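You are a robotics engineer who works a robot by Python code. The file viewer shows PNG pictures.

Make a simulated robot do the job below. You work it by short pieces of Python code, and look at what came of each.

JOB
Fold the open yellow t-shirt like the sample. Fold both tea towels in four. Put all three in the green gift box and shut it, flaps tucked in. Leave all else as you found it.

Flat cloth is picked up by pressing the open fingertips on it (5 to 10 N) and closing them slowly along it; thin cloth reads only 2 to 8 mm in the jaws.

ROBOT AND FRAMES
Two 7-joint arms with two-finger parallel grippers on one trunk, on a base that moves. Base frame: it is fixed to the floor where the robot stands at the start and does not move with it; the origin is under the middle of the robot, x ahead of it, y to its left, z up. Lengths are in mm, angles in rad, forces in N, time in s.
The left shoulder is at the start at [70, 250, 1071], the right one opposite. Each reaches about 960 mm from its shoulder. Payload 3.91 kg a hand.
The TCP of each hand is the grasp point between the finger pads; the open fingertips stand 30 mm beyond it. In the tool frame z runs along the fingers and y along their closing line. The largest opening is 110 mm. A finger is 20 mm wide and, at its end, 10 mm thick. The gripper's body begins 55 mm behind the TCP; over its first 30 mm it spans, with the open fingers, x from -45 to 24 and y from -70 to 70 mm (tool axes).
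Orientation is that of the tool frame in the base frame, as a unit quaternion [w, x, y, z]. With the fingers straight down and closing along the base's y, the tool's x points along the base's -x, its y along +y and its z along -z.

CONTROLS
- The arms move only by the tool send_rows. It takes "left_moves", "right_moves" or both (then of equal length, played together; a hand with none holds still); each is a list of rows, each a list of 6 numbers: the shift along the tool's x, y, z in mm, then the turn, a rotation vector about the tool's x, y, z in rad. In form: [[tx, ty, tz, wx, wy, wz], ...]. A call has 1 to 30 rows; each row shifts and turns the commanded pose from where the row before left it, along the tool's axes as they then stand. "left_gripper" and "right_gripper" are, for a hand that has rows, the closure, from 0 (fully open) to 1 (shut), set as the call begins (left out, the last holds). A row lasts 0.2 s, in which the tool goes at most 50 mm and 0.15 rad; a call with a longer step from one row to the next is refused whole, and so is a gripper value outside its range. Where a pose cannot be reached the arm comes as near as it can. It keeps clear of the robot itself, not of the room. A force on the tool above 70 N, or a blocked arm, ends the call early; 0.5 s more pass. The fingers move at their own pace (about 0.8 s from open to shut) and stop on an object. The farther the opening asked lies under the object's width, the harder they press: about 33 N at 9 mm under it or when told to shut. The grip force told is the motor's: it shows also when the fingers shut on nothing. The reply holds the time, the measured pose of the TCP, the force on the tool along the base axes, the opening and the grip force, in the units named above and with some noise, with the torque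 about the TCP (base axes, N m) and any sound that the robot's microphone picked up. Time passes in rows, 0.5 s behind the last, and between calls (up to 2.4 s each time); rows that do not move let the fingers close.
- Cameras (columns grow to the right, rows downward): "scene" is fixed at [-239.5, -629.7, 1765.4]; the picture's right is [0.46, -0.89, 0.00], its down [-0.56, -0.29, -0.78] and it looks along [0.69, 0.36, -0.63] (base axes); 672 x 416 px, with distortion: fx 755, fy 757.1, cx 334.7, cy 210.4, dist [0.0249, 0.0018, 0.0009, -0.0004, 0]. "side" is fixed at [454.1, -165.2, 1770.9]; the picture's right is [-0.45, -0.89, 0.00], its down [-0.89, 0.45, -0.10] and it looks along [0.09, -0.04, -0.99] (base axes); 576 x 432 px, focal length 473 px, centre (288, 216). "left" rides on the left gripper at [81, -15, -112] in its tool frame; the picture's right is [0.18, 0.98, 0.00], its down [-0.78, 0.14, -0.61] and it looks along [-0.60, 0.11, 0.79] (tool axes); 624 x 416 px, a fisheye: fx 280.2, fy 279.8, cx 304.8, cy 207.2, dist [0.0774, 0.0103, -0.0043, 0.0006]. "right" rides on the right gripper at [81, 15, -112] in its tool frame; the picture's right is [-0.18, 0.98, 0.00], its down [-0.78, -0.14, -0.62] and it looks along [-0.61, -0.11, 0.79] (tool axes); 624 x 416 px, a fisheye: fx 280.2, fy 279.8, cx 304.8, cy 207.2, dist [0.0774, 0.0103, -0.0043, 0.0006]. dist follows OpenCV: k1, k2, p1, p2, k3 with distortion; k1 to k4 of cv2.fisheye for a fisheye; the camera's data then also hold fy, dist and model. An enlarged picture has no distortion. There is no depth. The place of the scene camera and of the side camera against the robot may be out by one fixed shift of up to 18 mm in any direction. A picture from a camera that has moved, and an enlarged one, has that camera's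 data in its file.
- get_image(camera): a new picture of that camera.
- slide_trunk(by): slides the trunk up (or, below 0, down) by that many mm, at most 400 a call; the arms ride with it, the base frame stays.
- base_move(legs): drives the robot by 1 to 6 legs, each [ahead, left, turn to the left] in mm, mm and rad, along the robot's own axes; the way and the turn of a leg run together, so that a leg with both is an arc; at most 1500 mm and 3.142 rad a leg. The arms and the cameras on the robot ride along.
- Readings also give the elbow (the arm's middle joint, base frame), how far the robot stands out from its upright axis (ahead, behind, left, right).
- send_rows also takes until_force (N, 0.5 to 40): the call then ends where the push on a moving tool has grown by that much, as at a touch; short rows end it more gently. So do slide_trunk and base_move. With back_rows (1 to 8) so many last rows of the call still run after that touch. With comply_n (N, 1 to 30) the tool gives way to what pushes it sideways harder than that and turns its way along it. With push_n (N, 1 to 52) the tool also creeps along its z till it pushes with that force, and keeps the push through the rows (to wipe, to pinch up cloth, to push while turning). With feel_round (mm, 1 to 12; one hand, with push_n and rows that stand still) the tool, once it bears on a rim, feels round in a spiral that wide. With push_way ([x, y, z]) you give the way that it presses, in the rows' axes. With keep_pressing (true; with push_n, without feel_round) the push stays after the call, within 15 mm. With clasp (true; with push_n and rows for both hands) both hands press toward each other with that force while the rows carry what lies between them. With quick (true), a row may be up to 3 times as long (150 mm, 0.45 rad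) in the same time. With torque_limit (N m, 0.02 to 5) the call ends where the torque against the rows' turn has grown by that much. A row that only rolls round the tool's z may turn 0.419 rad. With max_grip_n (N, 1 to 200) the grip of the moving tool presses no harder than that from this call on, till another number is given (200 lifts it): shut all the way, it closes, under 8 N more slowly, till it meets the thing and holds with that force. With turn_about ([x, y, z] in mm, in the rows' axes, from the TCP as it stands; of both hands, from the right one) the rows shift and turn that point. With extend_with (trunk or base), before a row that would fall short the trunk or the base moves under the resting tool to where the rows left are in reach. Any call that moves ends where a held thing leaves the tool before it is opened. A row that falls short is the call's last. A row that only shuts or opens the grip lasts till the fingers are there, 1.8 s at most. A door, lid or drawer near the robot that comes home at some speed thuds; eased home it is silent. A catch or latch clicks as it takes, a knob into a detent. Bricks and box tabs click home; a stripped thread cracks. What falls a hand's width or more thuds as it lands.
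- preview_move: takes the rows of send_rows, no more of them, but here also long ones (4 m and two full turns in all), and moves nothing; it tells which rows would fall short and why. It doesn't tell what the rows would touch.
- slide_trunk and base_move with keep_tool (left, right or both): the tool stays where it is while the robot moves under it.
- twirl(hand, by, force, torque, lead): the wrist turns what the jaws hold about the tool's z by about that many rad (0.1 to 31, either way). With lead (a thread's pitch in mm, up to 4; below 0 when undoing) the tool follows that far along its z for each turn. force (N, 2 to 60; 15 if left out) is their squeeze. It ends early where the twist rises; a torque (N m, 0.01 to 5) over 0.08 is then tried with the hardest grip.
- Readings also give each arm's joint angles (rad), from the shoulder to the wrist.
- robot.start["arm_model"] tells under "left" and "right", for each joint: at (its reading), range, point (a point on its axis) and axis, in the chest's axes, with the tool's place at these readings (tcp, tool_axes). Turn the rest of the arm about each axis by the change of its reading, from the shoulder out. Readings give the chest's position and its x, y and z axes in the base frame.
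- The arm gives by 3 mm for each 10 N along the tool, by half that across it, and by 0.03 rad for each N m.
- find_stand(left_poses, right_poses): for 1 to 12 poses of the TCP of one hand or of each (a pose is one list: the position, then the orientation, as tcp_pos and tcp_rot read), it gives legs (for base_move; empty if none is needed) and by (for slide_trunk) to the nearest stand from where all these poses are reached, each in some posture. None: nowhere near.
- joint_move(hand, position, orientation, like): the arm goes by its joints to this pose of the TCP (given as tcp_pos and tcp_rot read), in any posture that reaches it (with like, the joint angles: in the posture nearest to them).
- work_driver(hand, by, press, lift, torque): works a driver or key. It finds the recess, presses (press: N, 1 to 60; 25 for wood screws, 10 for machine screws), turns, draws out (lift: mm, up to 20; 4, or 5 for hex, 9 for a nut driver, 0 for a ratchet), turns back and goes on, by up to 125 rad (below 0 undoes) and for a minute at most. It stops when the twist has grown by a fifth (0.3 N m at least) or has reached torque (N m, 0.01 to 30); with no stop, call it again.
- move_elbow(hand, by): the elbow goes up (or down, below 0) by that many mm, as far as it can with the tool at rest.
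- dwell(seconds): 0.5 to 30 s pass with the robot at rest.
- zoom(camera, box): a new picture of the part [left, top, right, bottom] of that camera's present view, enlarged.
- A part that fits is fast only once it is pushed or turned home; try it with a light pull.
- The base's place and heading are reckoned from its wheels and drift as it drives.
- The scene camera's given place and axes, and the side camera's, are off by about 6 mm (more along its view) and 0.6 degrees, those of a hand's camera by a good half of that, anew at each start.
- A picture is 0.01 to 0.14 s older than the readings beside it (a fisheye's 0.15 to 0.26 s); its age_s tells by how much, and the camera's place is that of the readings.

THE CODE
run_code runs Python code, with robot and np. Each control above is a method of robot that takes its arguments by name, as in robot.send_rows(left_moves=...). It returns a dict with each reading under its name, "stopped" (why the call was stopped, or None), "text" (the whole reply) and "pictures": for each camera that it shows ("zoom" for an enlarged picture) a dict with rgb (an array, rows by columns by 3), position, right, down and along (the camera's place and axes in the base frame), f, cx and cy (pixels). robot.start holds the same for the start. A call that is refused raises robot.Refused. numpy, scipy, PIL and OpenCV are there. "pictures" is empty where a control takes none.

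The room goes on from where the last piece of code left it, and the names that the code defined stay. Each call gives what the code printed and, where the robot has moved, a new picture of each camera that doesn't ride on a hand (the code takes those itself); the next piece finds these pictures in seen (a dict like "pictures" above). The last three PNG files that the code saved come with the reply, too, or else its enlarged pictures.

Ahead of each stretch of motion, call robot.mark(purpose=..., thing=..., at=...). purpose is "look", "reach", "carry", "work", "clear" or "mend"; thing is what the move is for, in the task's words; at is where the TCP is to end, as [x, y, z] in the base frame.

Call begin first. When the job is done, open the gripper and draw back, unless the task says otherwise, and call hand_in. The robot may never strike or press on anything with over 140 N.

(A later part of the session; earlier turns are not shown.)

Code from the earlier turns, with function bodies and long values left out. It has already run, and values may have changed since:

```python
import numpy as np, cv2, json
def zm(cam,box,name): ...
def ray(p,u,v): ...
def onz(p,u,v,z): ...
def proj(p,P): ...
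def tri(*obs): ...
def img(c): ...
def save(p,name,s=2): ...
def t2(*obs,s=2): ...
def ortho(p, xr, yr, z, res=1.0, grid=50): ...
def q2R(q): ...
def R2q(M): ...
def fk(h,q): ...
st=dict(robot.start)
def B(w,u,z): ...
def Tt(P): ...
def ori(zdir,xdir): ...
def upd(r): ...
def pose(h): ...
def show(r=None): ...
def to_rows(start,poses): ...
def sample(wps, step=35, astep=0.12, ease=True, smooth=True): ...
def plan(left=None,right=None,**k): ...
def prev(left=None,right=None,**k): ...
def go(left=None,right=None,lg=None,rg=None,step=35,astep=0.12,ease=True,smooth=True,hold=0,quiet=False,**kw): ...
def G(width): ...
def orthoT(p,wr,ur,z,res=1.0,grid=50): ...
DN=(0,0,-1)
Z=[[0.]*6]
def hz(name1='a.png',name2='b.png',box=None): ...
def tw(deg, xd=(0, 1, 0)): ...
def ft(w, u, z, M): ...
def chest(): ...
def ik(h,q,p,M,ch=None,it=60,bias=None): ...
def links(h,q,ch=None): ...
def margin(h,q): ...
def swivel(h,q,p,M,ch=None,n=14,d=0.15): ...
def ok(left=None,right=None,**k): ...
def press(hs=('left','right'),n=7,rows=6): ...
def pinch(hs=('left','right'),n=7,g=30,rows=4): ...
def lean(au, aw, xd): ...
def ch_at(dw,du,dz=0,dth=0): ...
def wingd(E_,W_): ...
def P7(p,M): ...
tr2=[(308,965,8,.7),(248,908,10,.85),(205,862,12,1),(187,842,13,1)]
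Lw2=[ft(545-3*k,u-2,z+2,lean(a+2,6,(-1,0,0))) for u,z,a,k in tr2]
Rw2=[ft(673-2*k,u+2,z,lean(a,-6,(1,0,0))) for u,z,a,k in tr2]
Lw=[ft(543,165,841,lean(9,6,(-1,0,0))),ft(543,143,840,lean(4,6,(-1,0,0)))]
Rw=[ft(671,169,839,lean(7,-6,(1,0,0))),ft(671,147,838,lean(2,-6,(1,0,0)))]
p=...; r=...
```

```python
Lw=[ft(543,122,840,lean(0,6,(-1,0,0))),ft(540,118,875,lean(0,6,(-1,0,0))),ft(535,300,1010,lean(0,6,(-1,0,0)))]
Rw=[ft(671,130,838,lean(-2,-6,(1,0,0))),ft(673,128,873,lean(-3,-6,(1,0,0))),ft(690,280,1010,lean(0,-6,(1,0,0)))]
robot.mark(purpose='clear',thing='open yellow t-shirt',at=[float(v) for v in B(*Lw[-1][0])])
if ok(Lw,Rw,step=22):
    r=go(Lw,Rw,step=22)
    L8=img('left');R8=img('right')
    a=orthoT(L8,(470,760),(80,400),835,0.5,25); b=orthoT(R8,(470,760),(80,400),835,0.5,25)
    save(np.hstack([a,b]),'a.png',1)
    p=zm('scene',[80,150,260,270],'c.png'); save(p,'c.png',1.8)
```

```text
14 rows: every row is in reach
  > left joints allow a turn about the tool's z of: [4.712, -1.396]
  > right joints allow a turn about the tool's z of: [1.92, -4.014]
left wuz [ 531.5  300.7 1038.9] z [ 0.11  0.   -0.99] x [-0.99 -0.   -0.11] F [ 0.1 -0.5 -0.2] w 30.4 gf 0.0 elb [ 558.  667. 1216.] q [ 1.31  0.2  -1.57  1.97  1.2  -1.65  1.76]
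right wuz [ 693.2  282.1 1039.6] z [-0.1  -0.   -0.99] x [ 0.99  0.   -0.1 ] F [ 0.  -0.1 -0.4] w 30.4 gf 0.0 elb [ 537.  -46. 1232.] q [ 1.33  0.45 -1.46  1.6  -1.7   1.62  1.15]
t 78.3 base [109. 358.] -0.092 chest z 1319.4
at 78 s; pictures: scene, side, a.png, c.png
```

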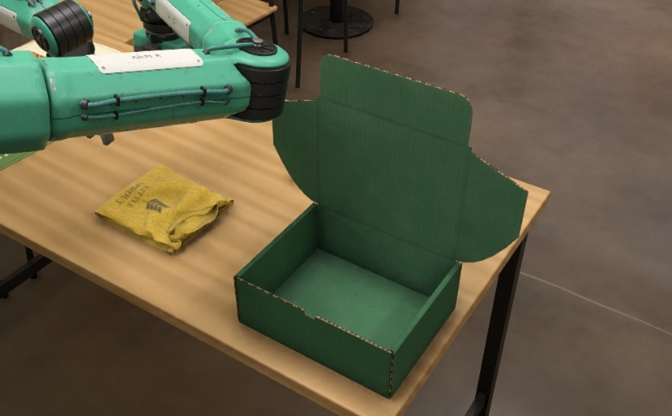

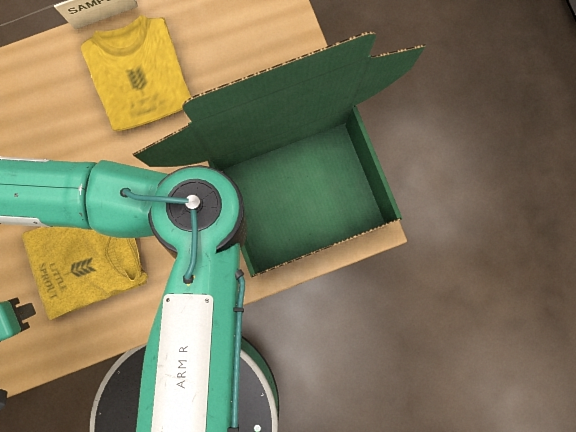

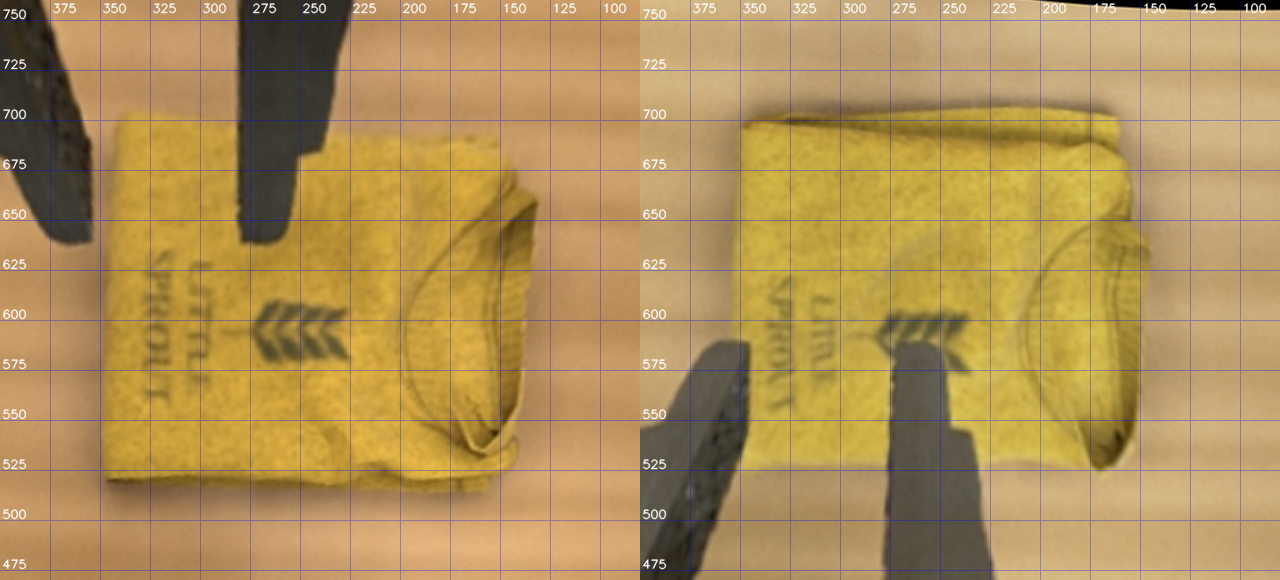

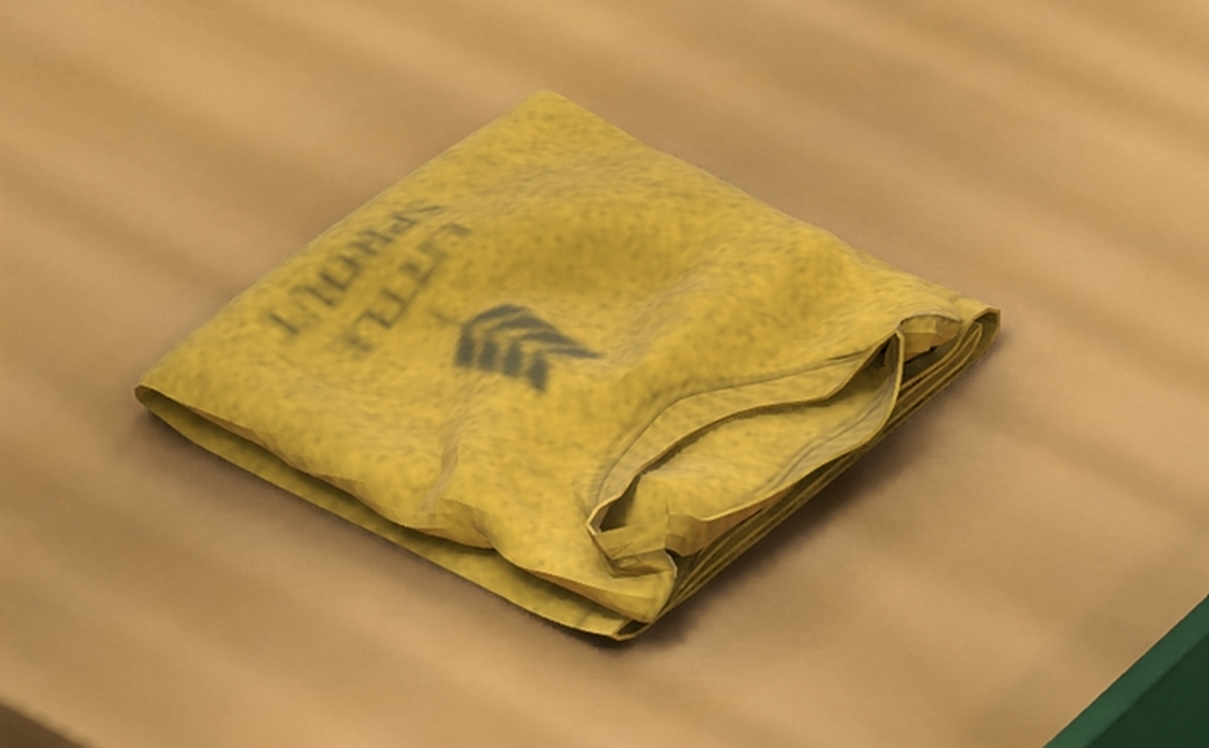

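```python
robot.mark(purpose='reach',thing='green tea towel',at=[float(v) for v in B(464,820,848)])
r=upd(robot.base_move(legs=[[0,352,0]])); show(r)
L9=img('left');R9=img('right')
save(orthoT(L9,(400,1100),(450,1100),818,0.7,50),'a.png',1)
save(orthoT(R9,(400,1100),(450,1100),818,0.7,50),'b.png',1)
save(R9,'c.png')
```

```text
left wuz [ 529.6  641.3 1039.3] z [ 0.11  0.   -0.99] x [-0.99 -0.   -0.11] F [ 0.7 -0.2  0.2] w 30.4 gf 0.0 elb [ 556. 1011. 1216.] q [ 1.3   0.2  -1.57  1.97  1.2  -1.64  1.76]
right wuz [ 691.8  622.1 1039.8] z [-0.1  -0.   -0.99] x [ 0.99  0.   -0.1 ] F [-0.3 -0.   0.3] w 30.4 gf 0.1 elb [ 536.  296. 1232.] q [ 1.32  0.45 -1.46  1.6  -1.7   1.62  1.15]
t 80.7 base [106. 698.] -0.089 chest z 1319.5
at 81 s; pictures: scene, side, a.png, b.png, c.png
```

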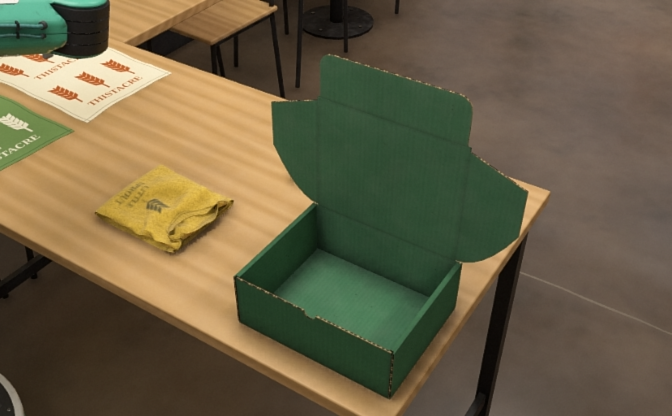

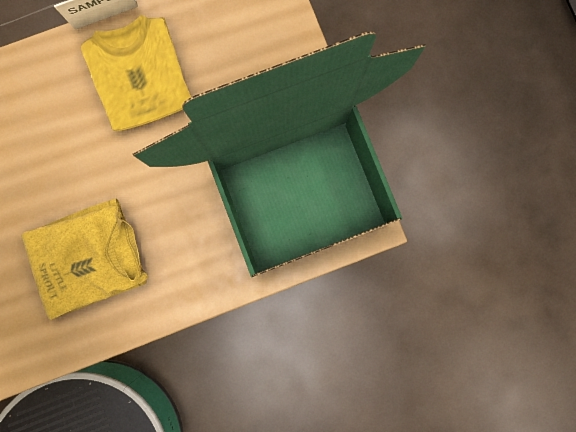

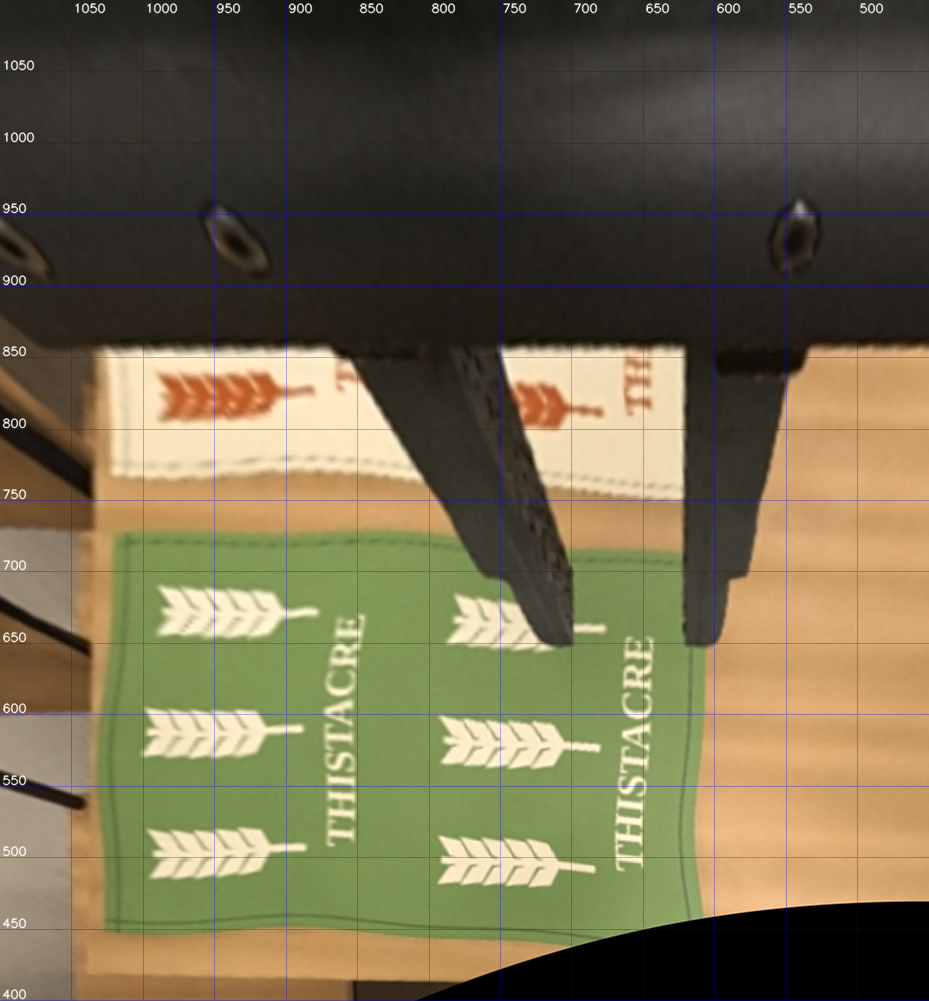

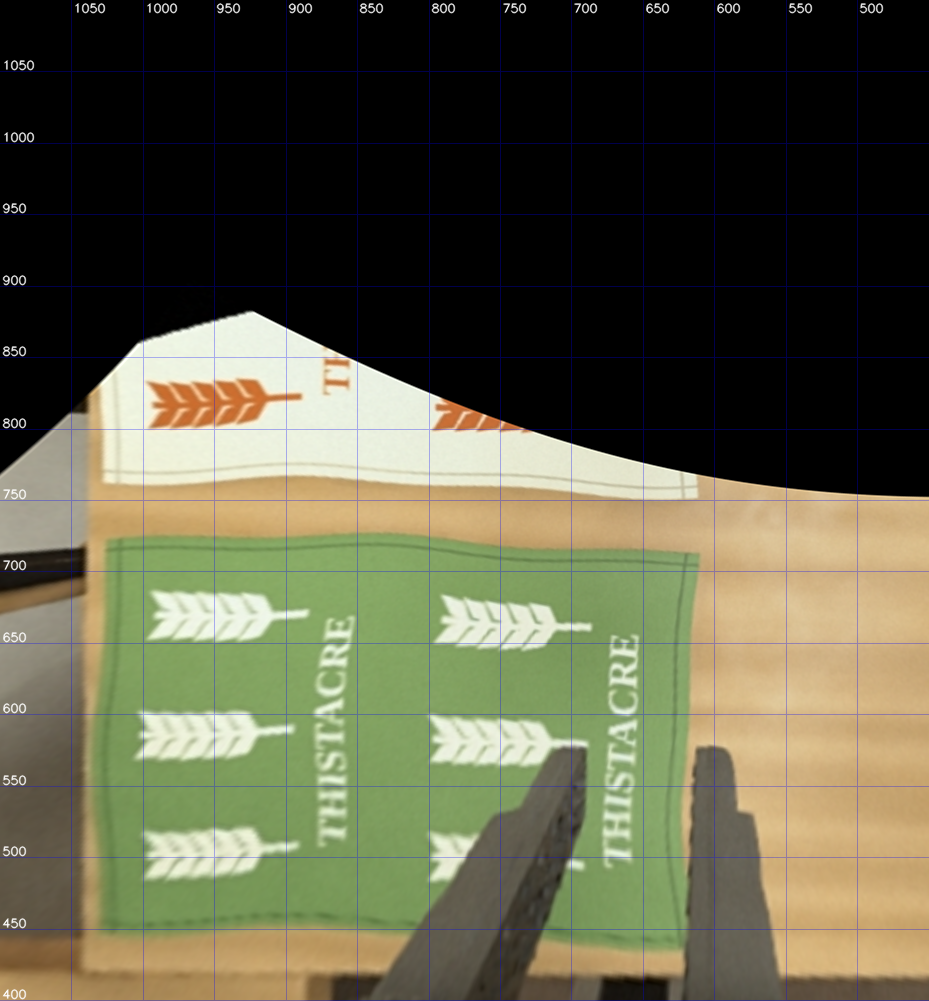

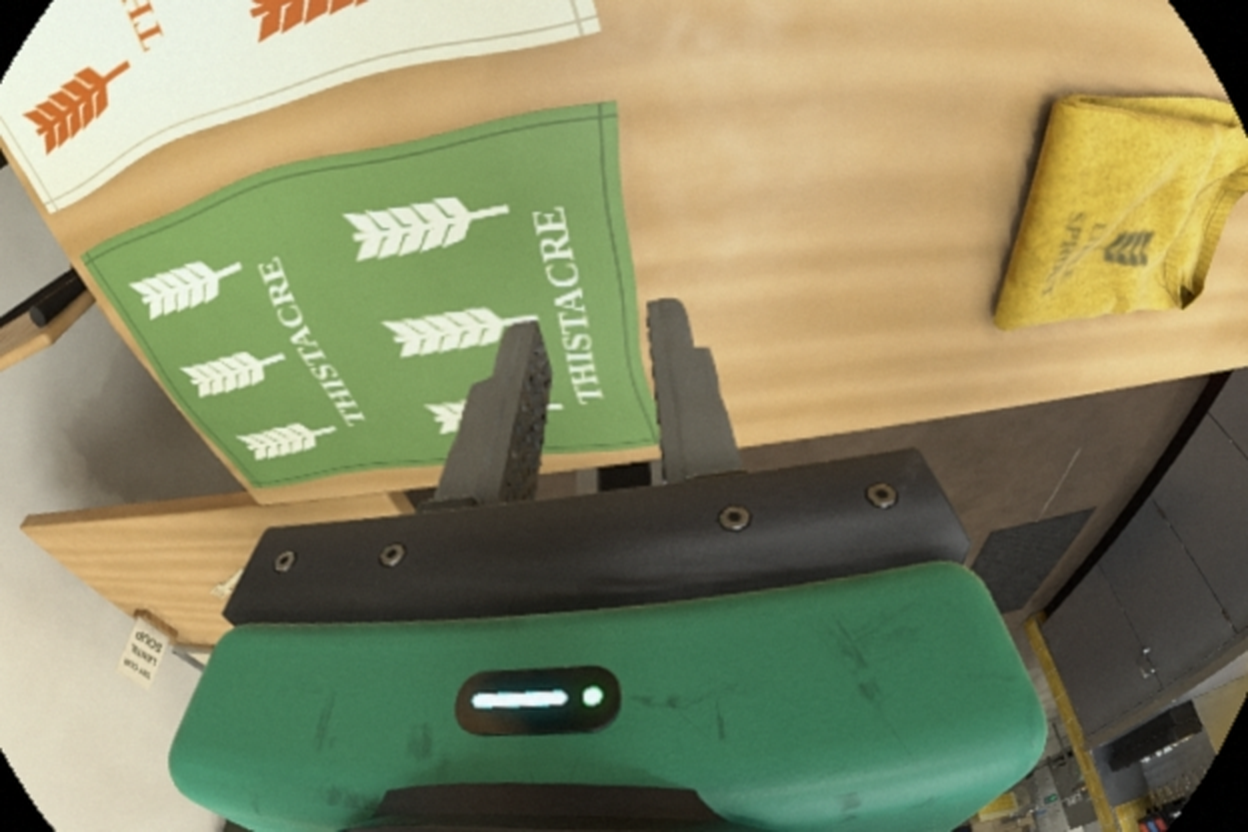

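```python
print('next table corners',[Tt(onz(R9,x/2,y/2,750)).round() for x,y in[(22,520),(400,492)]])
Mr=ori(DN,(-1,0,0))
tp=B(711,817,985)
q0=np.array(st['right_joint angles']); qf=q0.copy(); qf[4]+=np.pi; qf[5]*=-1
qf,e=ik('right',qf,tp,Mr); print(qf.round(2),e,links('right',qf))
for t in np.linspace(0,1,7): print(links('right',q0+(qf-q0)*t)[3].round())
Lw=[((461,819,985),Mr)]
ok(Lw)
```

```text
next table corners [array([ 362., 1716.,  750.]), array([338., 926., 750.])]
[ 1.28 -0.02 -1.53  1.17  1.29 -1.5   1.21] 1.1749127356245255e-07 [array([ 178.46329417,  448.69263582, 1319.62407968]), array([ 561.49196502,  479.49576718, 1206.66387451]), array([ 710.93058872,  817.05074397, 1175.00766119]), array([710.93664233, 816.97752513, 985.00382373])]
[ 689.  623. 1042.]
[ 661.  771. 1080.]
[ 695.  868. 1161.]
[ 783.  898. 1195.]
[ 849.  880. 1139.]
[ 823.  847. 1039.]
[711. 817. 985.]
7 rows: every row is in reach
at 81 s; pictures: scene, side
```

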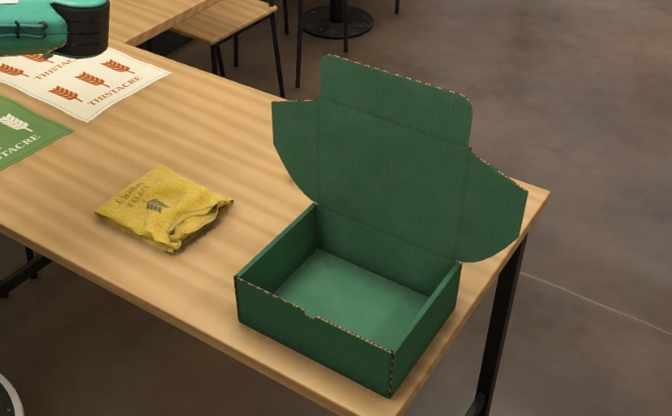

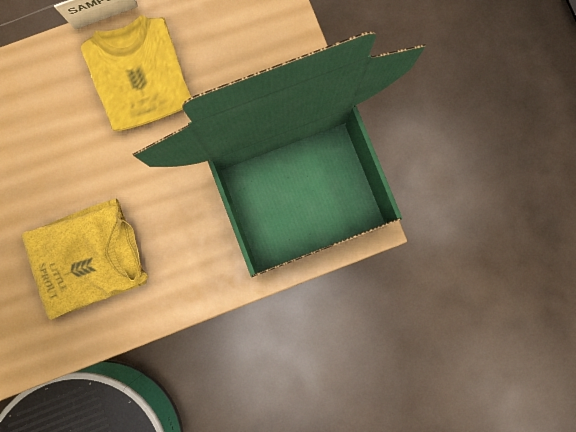

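```python
r=go(Lw,None,lg=G(38),step=42,quiet=True)
try:
    r=upd(robot.joint_move(hand='right',position=[float(v) for v in tp],orientation=R2q(Mr),like=[float(v) for v in qf])); show(r)
except robot.Refused as e: print('refused',e); show()
La=img('left');Ra=img('right')
save(orthoT(La,(400,800),(560,1080),818,0.5,25),'a.png',1)
save(orthoT(Ra,(600,1000),(560,1080),818,0.5,25),'b.png',1)
```

```text
left wuz [460.8 820.6 984.6] z [-0. -0. -1.] x [-1. -0.  0.] F [ 0.4 -0.2 -0.1] w 38.4 gf 0.1 elb [ 470. 1189. 1197.] q [ 1.19  0.69 -1.66  2.33  1.12 -1.54  1.66]
right wuz [711.2 817.3 984.5] z [-0.  0. -1.] x [-1.  0.  0.] F [-0.2 -0.1 -0.3] w 30.4 gf 0.0 elb [ 557.  477. 1197.] q [ 1.25 -0.02 -1.48  1.19  1.24 -1.53  1.21]
t 89.0 base [106. 698.] -0.089 chest z 1319.4
at 89 s; pictures: scene, side, a.png, b.png
```

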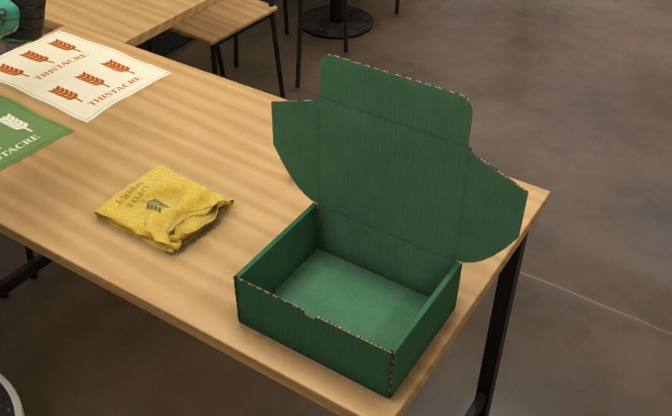

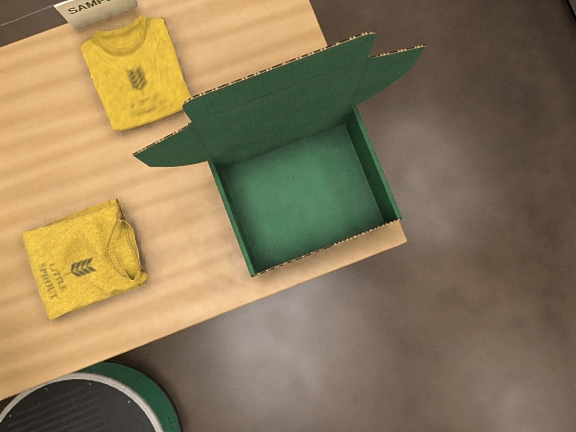

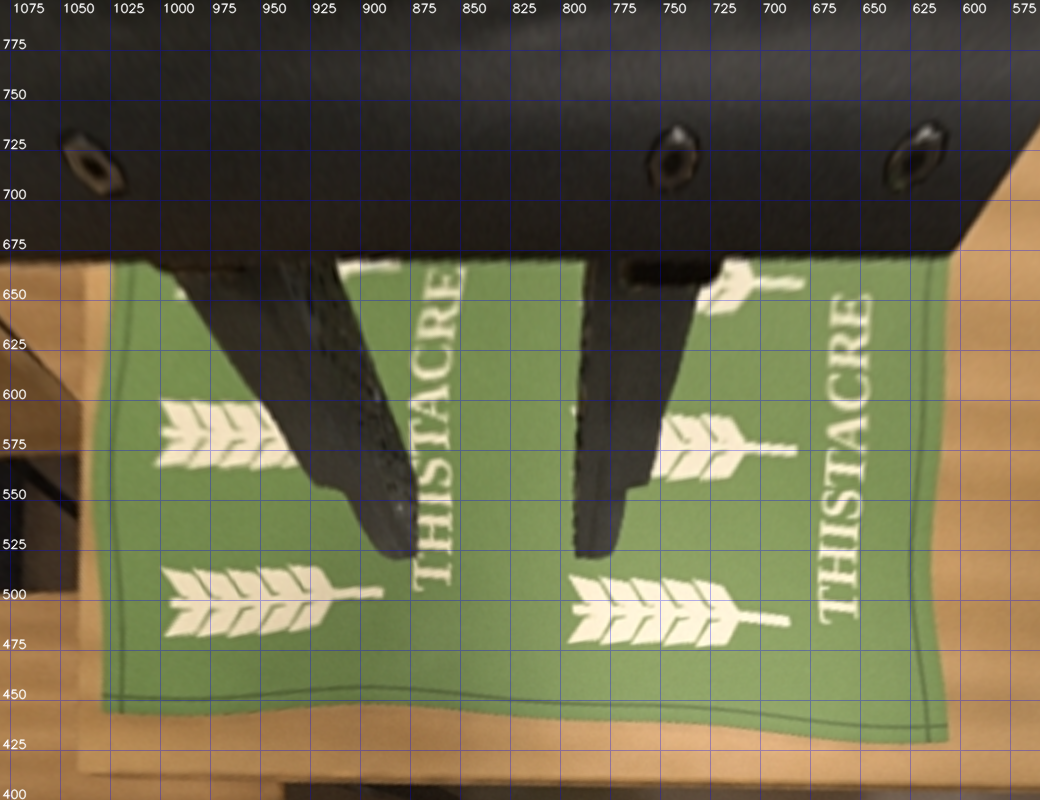

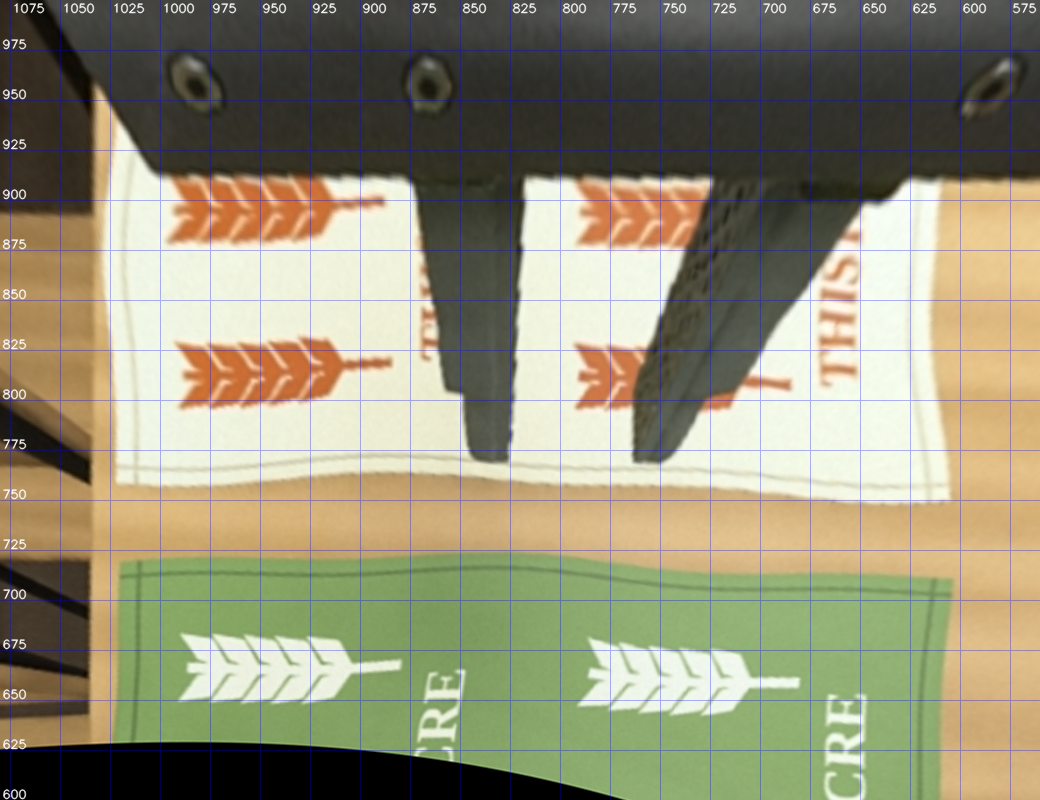

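```python
Lw=[((457,820,855),Mr)];Rw=[((708,814,854),Mr)]
if ok(Lw,Rw):
    r=go(Lw,Rw,lg=G(38),rg=G(38),step=38,quiet=True)
    press()
    pinch(g=20)
    hz(box=[150,40,470,300])
```

```text
5 rows: every row is in reach
  > left_mean force: [0.18, 0.37, 4.72]
  > right_mean force: [0.59, -0.47, 3.46]
  > left joints allow a turn about the tool's z of: [5.061, -2.793]
  > right joints allow a turn about the tool's z of: [2.269, -4.014]
left wuz [456.5 820.1 850.5] z [ 0. -0. -1.] x [-1.  0. -0.] F [-0.1  0.8  8.3] w 38.4 gf 0.0 elb [ 446. 1178. 1135.] q [ 1.    0.65 -1.81  2.11  0.85 -1.35  1.6 ]
right wuz [707.9 814.1 846.8] z [ 0.01 -0.01 -1.  ] x [-1.   -0.01 -0.01] F [ 1.5 -0.1  7.2] w 37.4 gf 0.0 elb [ 528.  503. 1136.] q [ 1.09 -0.08 -1.59  0.97  1.14 -1.33  1.1 ]
t 91.9 base [106. 698.] -0.089 chest z 1318.8
  > left_mean force: [1.75, 1.06, 7.19]
  > right_mean force: [-1.68, -0.05, 6.93]
  > left joints allow a turn about the tool's z of: [5.061, -2.793]
  > right joints allow a turn about the tool's z of: [2.269, -4.014]
left wuz [457.2 820.4 850.5] z [ 0.01 -0.   -1.  ] x [-1.    0.   -0.01] F [1.9 1.4 7.7] w 2.5 gf 19.6 elb [ 446. 1178. 1135.] q [ 0.99  0.65 -1.8   2.12  0.84 -1.35  1.6 ]
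right wuz [707.4 814.2 847. ] z [ 0. -0. -1.] x [-1. -0. -0.] F [-1.8 -0.4  6.6] w 2.5 gf 20.9 elb [ 528.  502. 1135.] q [ 1.09 -0.08 -1.58  0.98  1.14 -1.33  1.11]
t 94.3 base [106. 698.] -0.089 chest z 1318.8
at 94 s; pictures: scene, side, a.png, b.png
```

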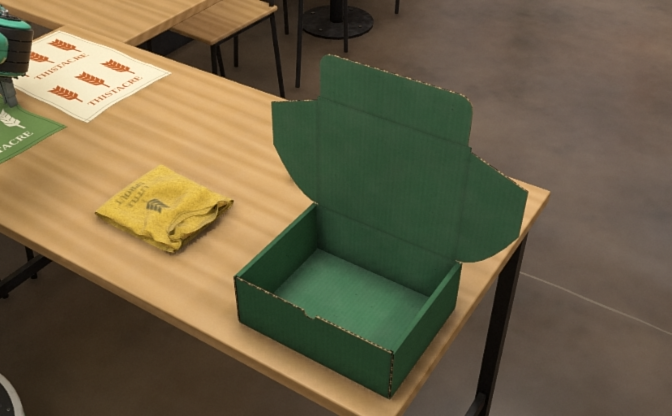

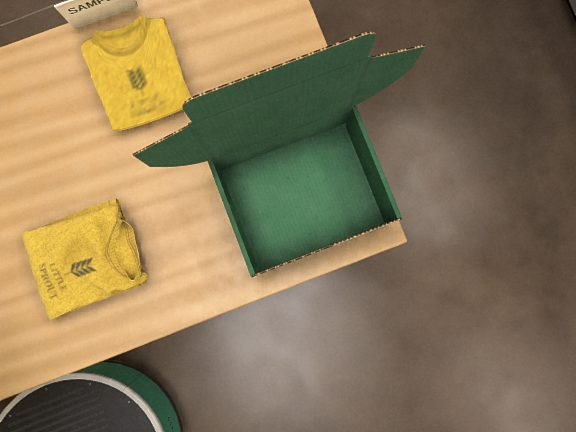

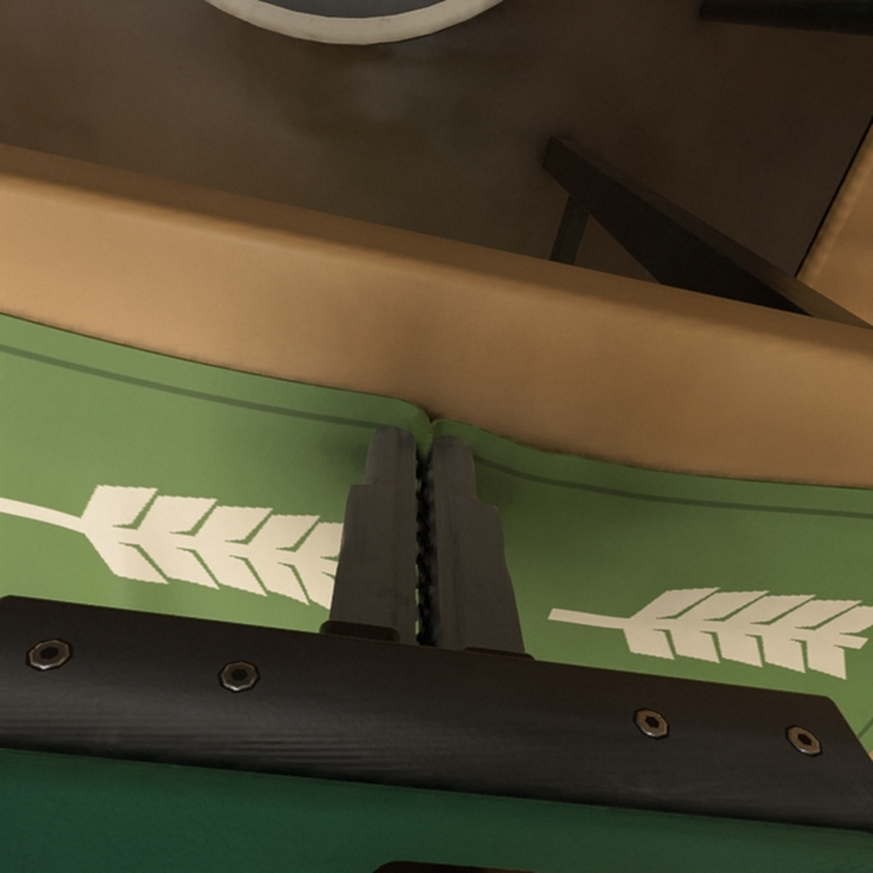

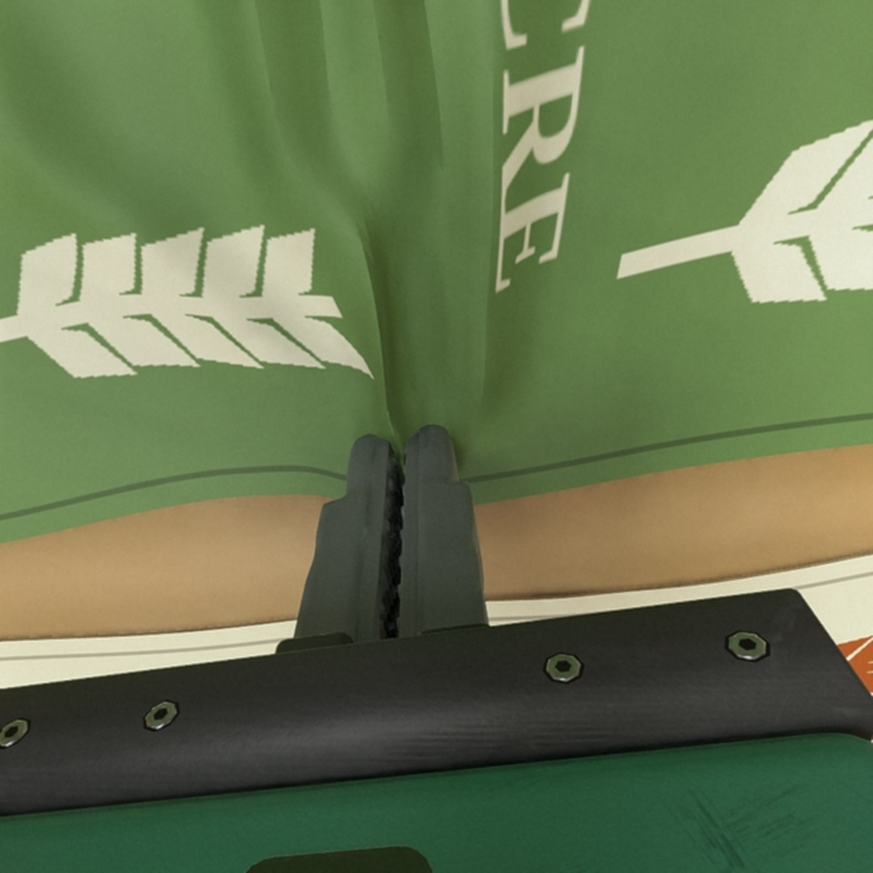

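```python
robot.mark(purpose='work',thing='green tea towel',at=[float(v) for v in B(458,605,853)])
up=[(822,870,0),(828,960,0),(835,1032,0)]
dn=[(822,1003,0),(755,940,8),(690,880,17),(640,840,24),(615,829,26)]
def pair(tr,wl=458,wr=711,dz=3,du=0):
    return [ft(wl,u+du,z+dz,lean(a,0,(-1,0,0))) for u,z,a in tr],[ft(wr,u,z,lean(a,0,(-1,0,0))) for u,z,a in tr]
Lw,Rw=pair(up+dn)
if ok(Lw,Rw,step=24):
    Lw,Rw=pair(up); Lw[0]=ft(457,824,873,Mr); Rw[0]=ft(709,819,870,Mr)
    r=go(Lw,Rw,step=24)
    hz(box=[100,0,520,330])
    p=zm('scene',[0,0,200,200],'c.png'); save(p,'c.png',1.5)
```

```text
24 rows: every row is in reach
  > left joints allow a turn about the tool's z of: [4.712, -1.396]
  > right joints allow a turn about the tool's z of: [2.094, -4.189]
left wuz [ 459.5  834.5 1062.8] z [-0.  0. -1.] x [-1. -0.  0.] F [ 2.5  0.  -0.2] w 2.5 gf 20.3 elb [ 474. 1203. 1241.] q [ 1.31  0.73 -1.54  2.42  1.34 -1.62  1.68]
right wuz [ 710.9  834.7 1058.3] z [ 0. -0. -1.] x [-1. -0. -0.] F [-1.9 -0.7 -0.4] w 2.5 gf 20.0 elb [ 566.  491. 1234.] q [ 1.35 -0.05 -1.43  1.2   1.3  -1.63  1.23]
t 97.0 base [106. 698.] -0.089 chest z 1319.2
at 99 s; pictures: scene, side, a.png, b.png, c.png
```

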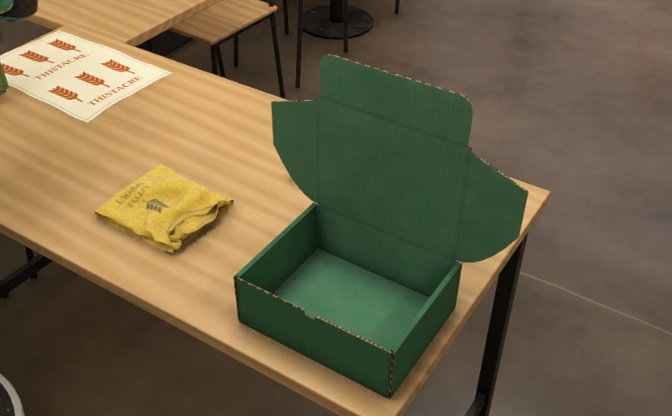

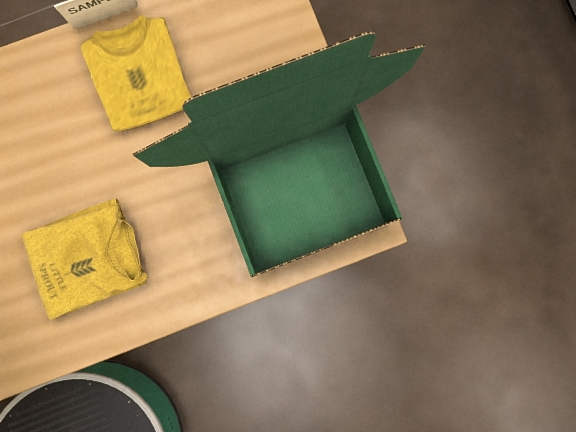

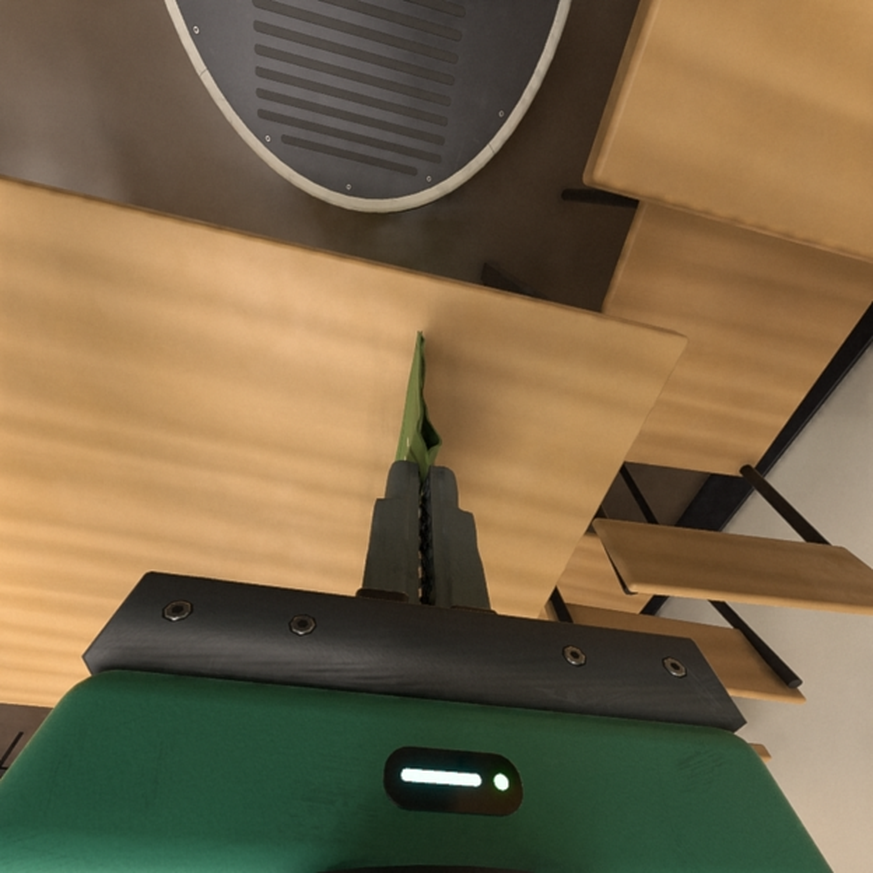

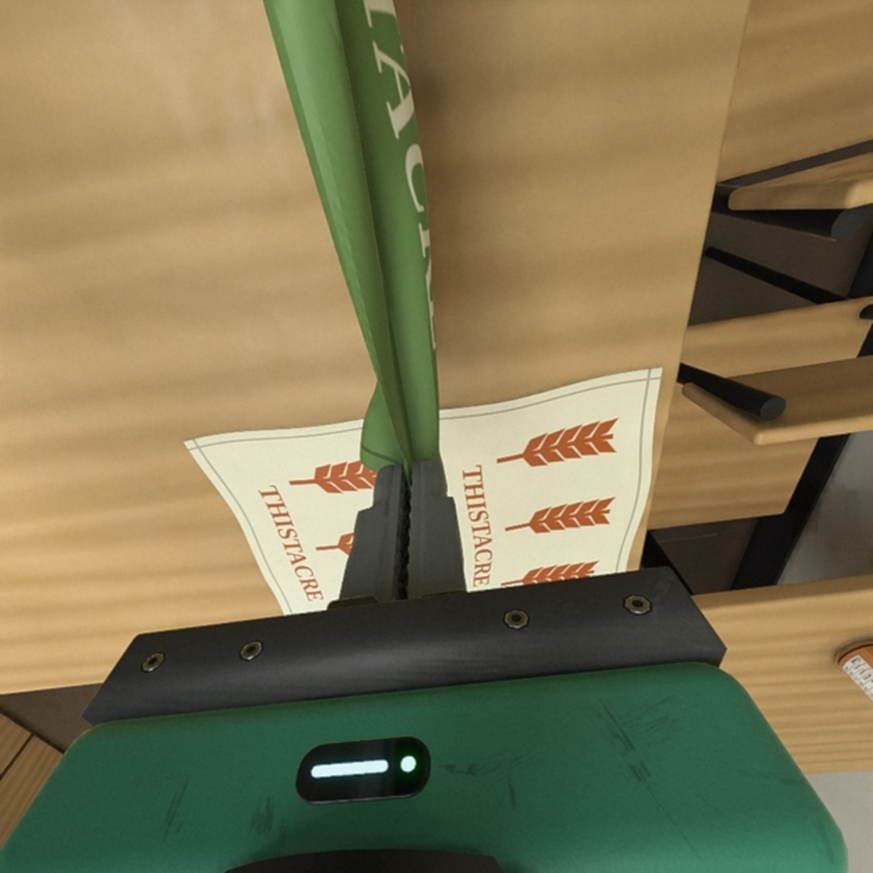

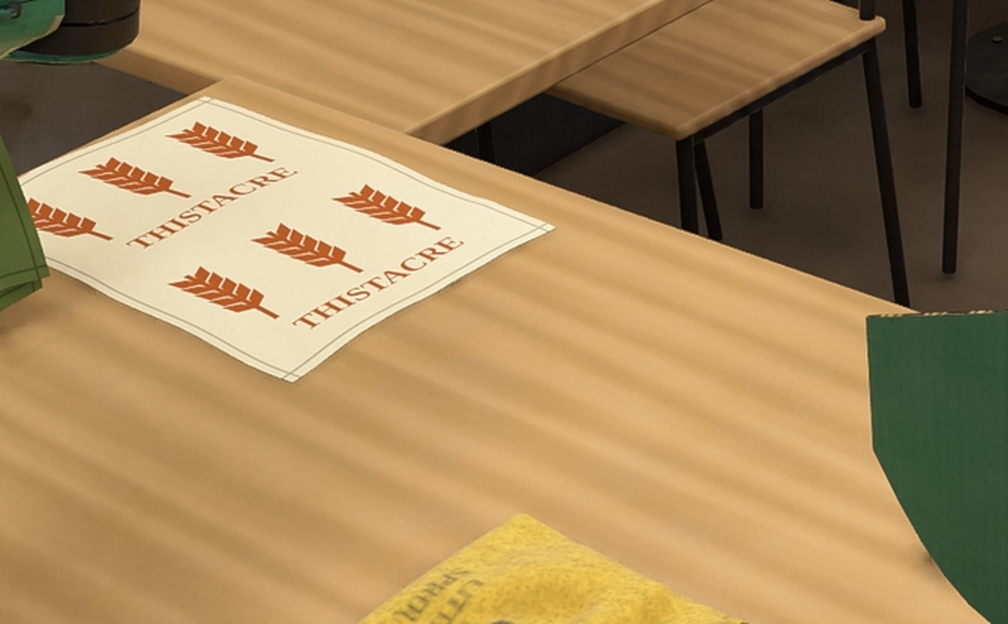

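```python
Lw,Rw=pair(dn,wl=460,wr=709)
Ml=ori(DN,(0,1,0)); Mo=ori(DN,(0,-1,0))
if ok(Lw,Rw,step=22):
    r=go(Lw,Rw,step=22)
    hz(box=[100,0,520,330])
```

```text
16 rows: every row is in reach
  > left joints allow a turn about the tool's z of: [4.712, -1.222]
  > right joints allow a turn about the tool's z of: [2.269, -3.665]
left wuz [458.4 599.9 859.7] z [-0.    0.44 -0.9 ] x [-1.  0.  0.] F [3.4 0.  0. ] w 2.5 gf 20.0 elb [ 520.  868. 1135.] q [ 1.1  -0.16 -1.91  1.5   1.21 -1.75  1.8 ]
right wuz [708.6 599.3 855.3] z [ 0.    0.44 -0.9 ] x [-1.  0.  0.] F [-3.6 -0.5 -0.3] w 2.5 gf 19.9 elb [ 457.  254. 1111.] q [ 0.92  0.56 -1.33  1.44  1.38 -1.04  0.74]
t 102.3 base [106. 698.] -0.089 chest z 1319.5
at 102 s; pictures: scene, side, a.png, b.png
```

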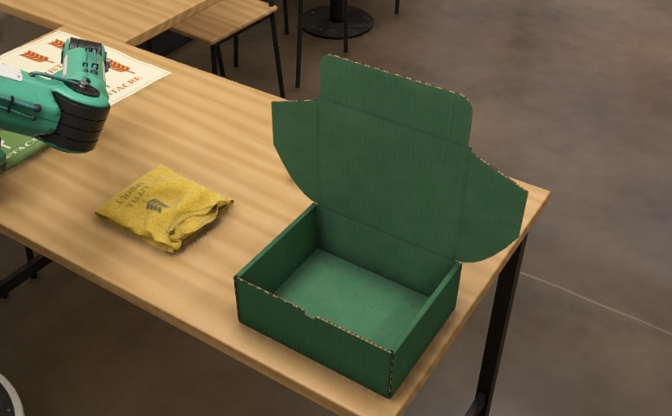

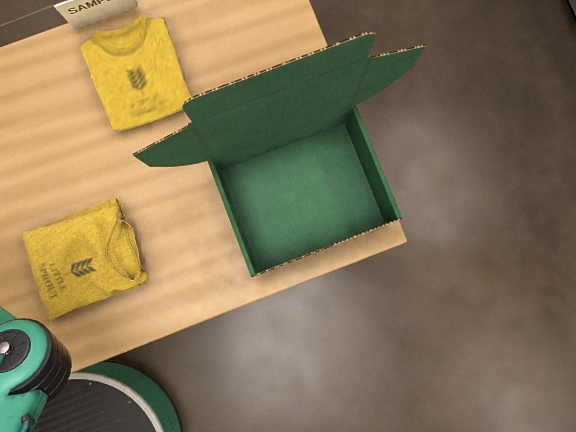

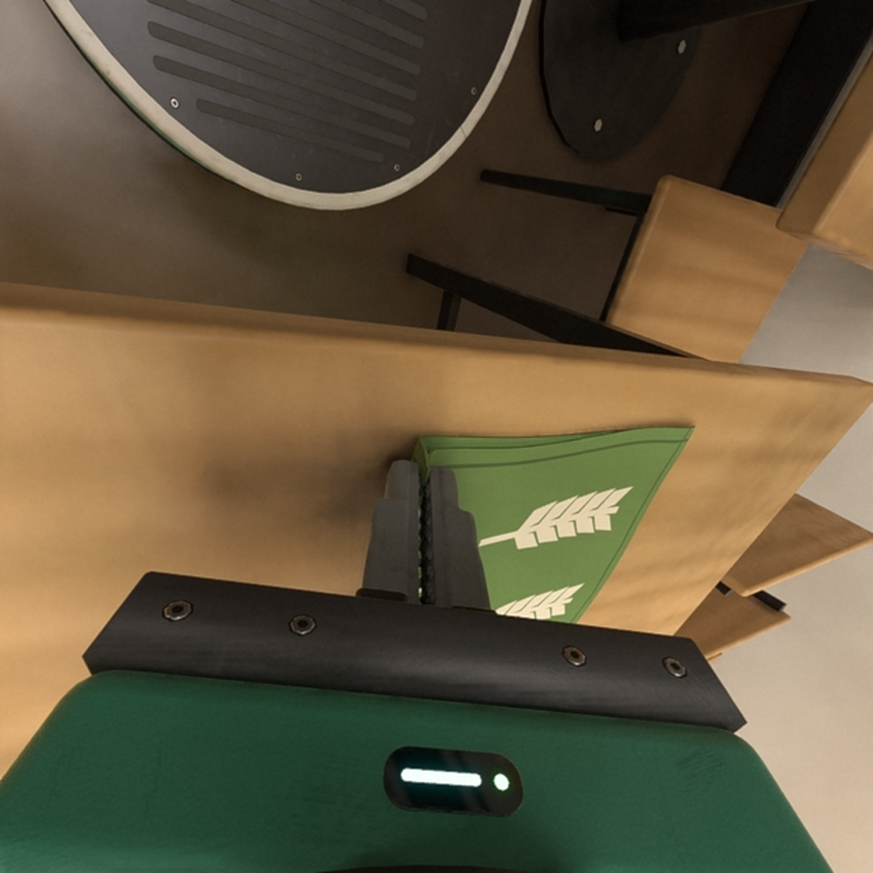

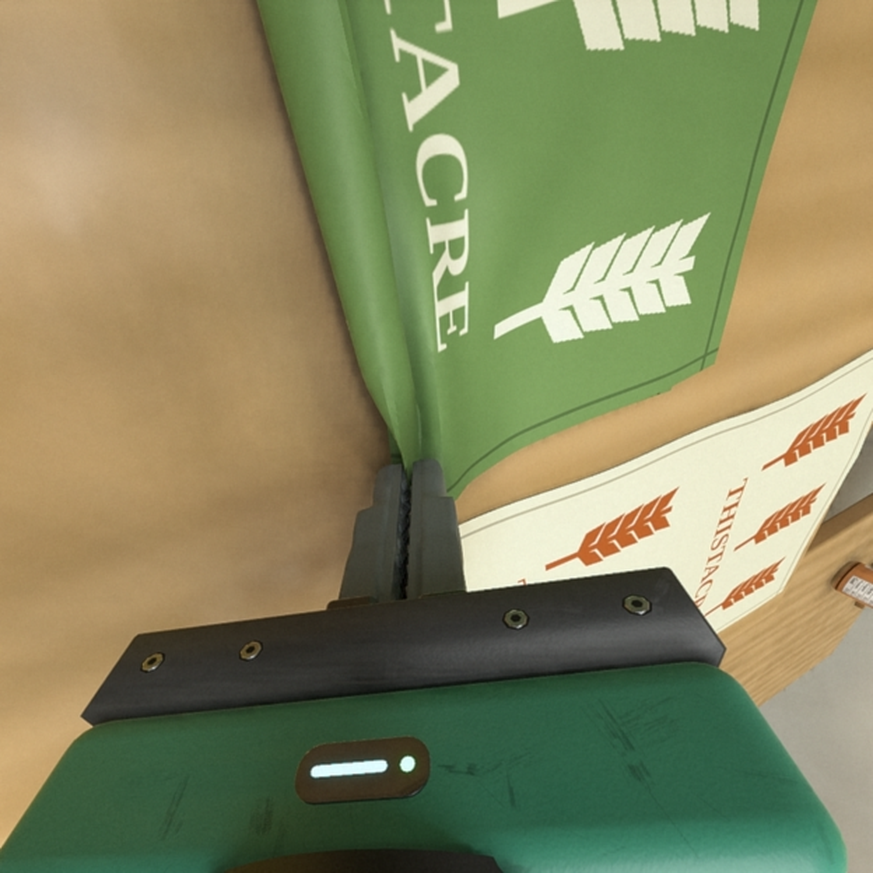

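```python
def yawM(deg,tilt=0):  # fingers down; camera side at deg from -w toward +u
    a=np.radians(deg); return ori(DN,(-np.cos(a),np.sin(a),0))
Lw=[((459,583,890),lean(22,0,(-1,0,0))),((490,700,960),yawM(35)),((583,790,965),Ml)]
Rw=[((708,583,886),lean(22,0,(-1,0,0))),((690,590,960),yawM(-35)),((583,610,965),Mo)]
if ok(Lw,Rw,step=38,astep=0.14):
    robot.mark(purpose='clear',thing='green tea towel',at=[float(v) for v in B(*Lw[0][0])])
    r=upd(robot.send_rows(left_moves=Z,right_moves=Z,left_gripper=G(18),right_gripper=G(18)))
    robot.mark(purpose='reach',thing='green tea towel',at=[float(v) for v in B(583,785,850)])
    r=go(Lw,Rw,step=38,astep=0.14)
    La=img('left');Ra=img('right')
    save(np.hstack([orthoT(La,(400,780),(560,860),819,0.5,25),orthoT(Ra,(400,780),(560,860),819,0.5,25)]),'a.png',1)
```

```text
14 rows: every row is in reach
  > left joints allow a turn about the tool's z of: [2.793, -3.491]
  > right joints allow a turn about the tool's z of: [3.491, -2.967]
left wuz [582.6 790.6 964.4] z [-0.   -0.01 -1.  ] x [ 0.    1.   -0.01] F [ 0.3 -0.4  0. ] w 17.6 gf 0.1 elb [ 522. 1141. 1267.] q [ 1.44  0.54 -1.87  1.96  1.32 -1.27 -0.11]
right wuz [583.2 609.6 964.7] z [ 0.  0. -1.] x [ 0. -1.  0.] F [-0.1  0.1 -0.1] w 17.6 gf 0.1 elb [ 504.  249. 1205.] q [ 1.24  0.58 -1.63  1.96  1.22 -1.46 -0.15]
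t 107.7 base [106. 698.] -0.089 chest z 1318.9
at 108 s; pictures: scene, side, a.png
```

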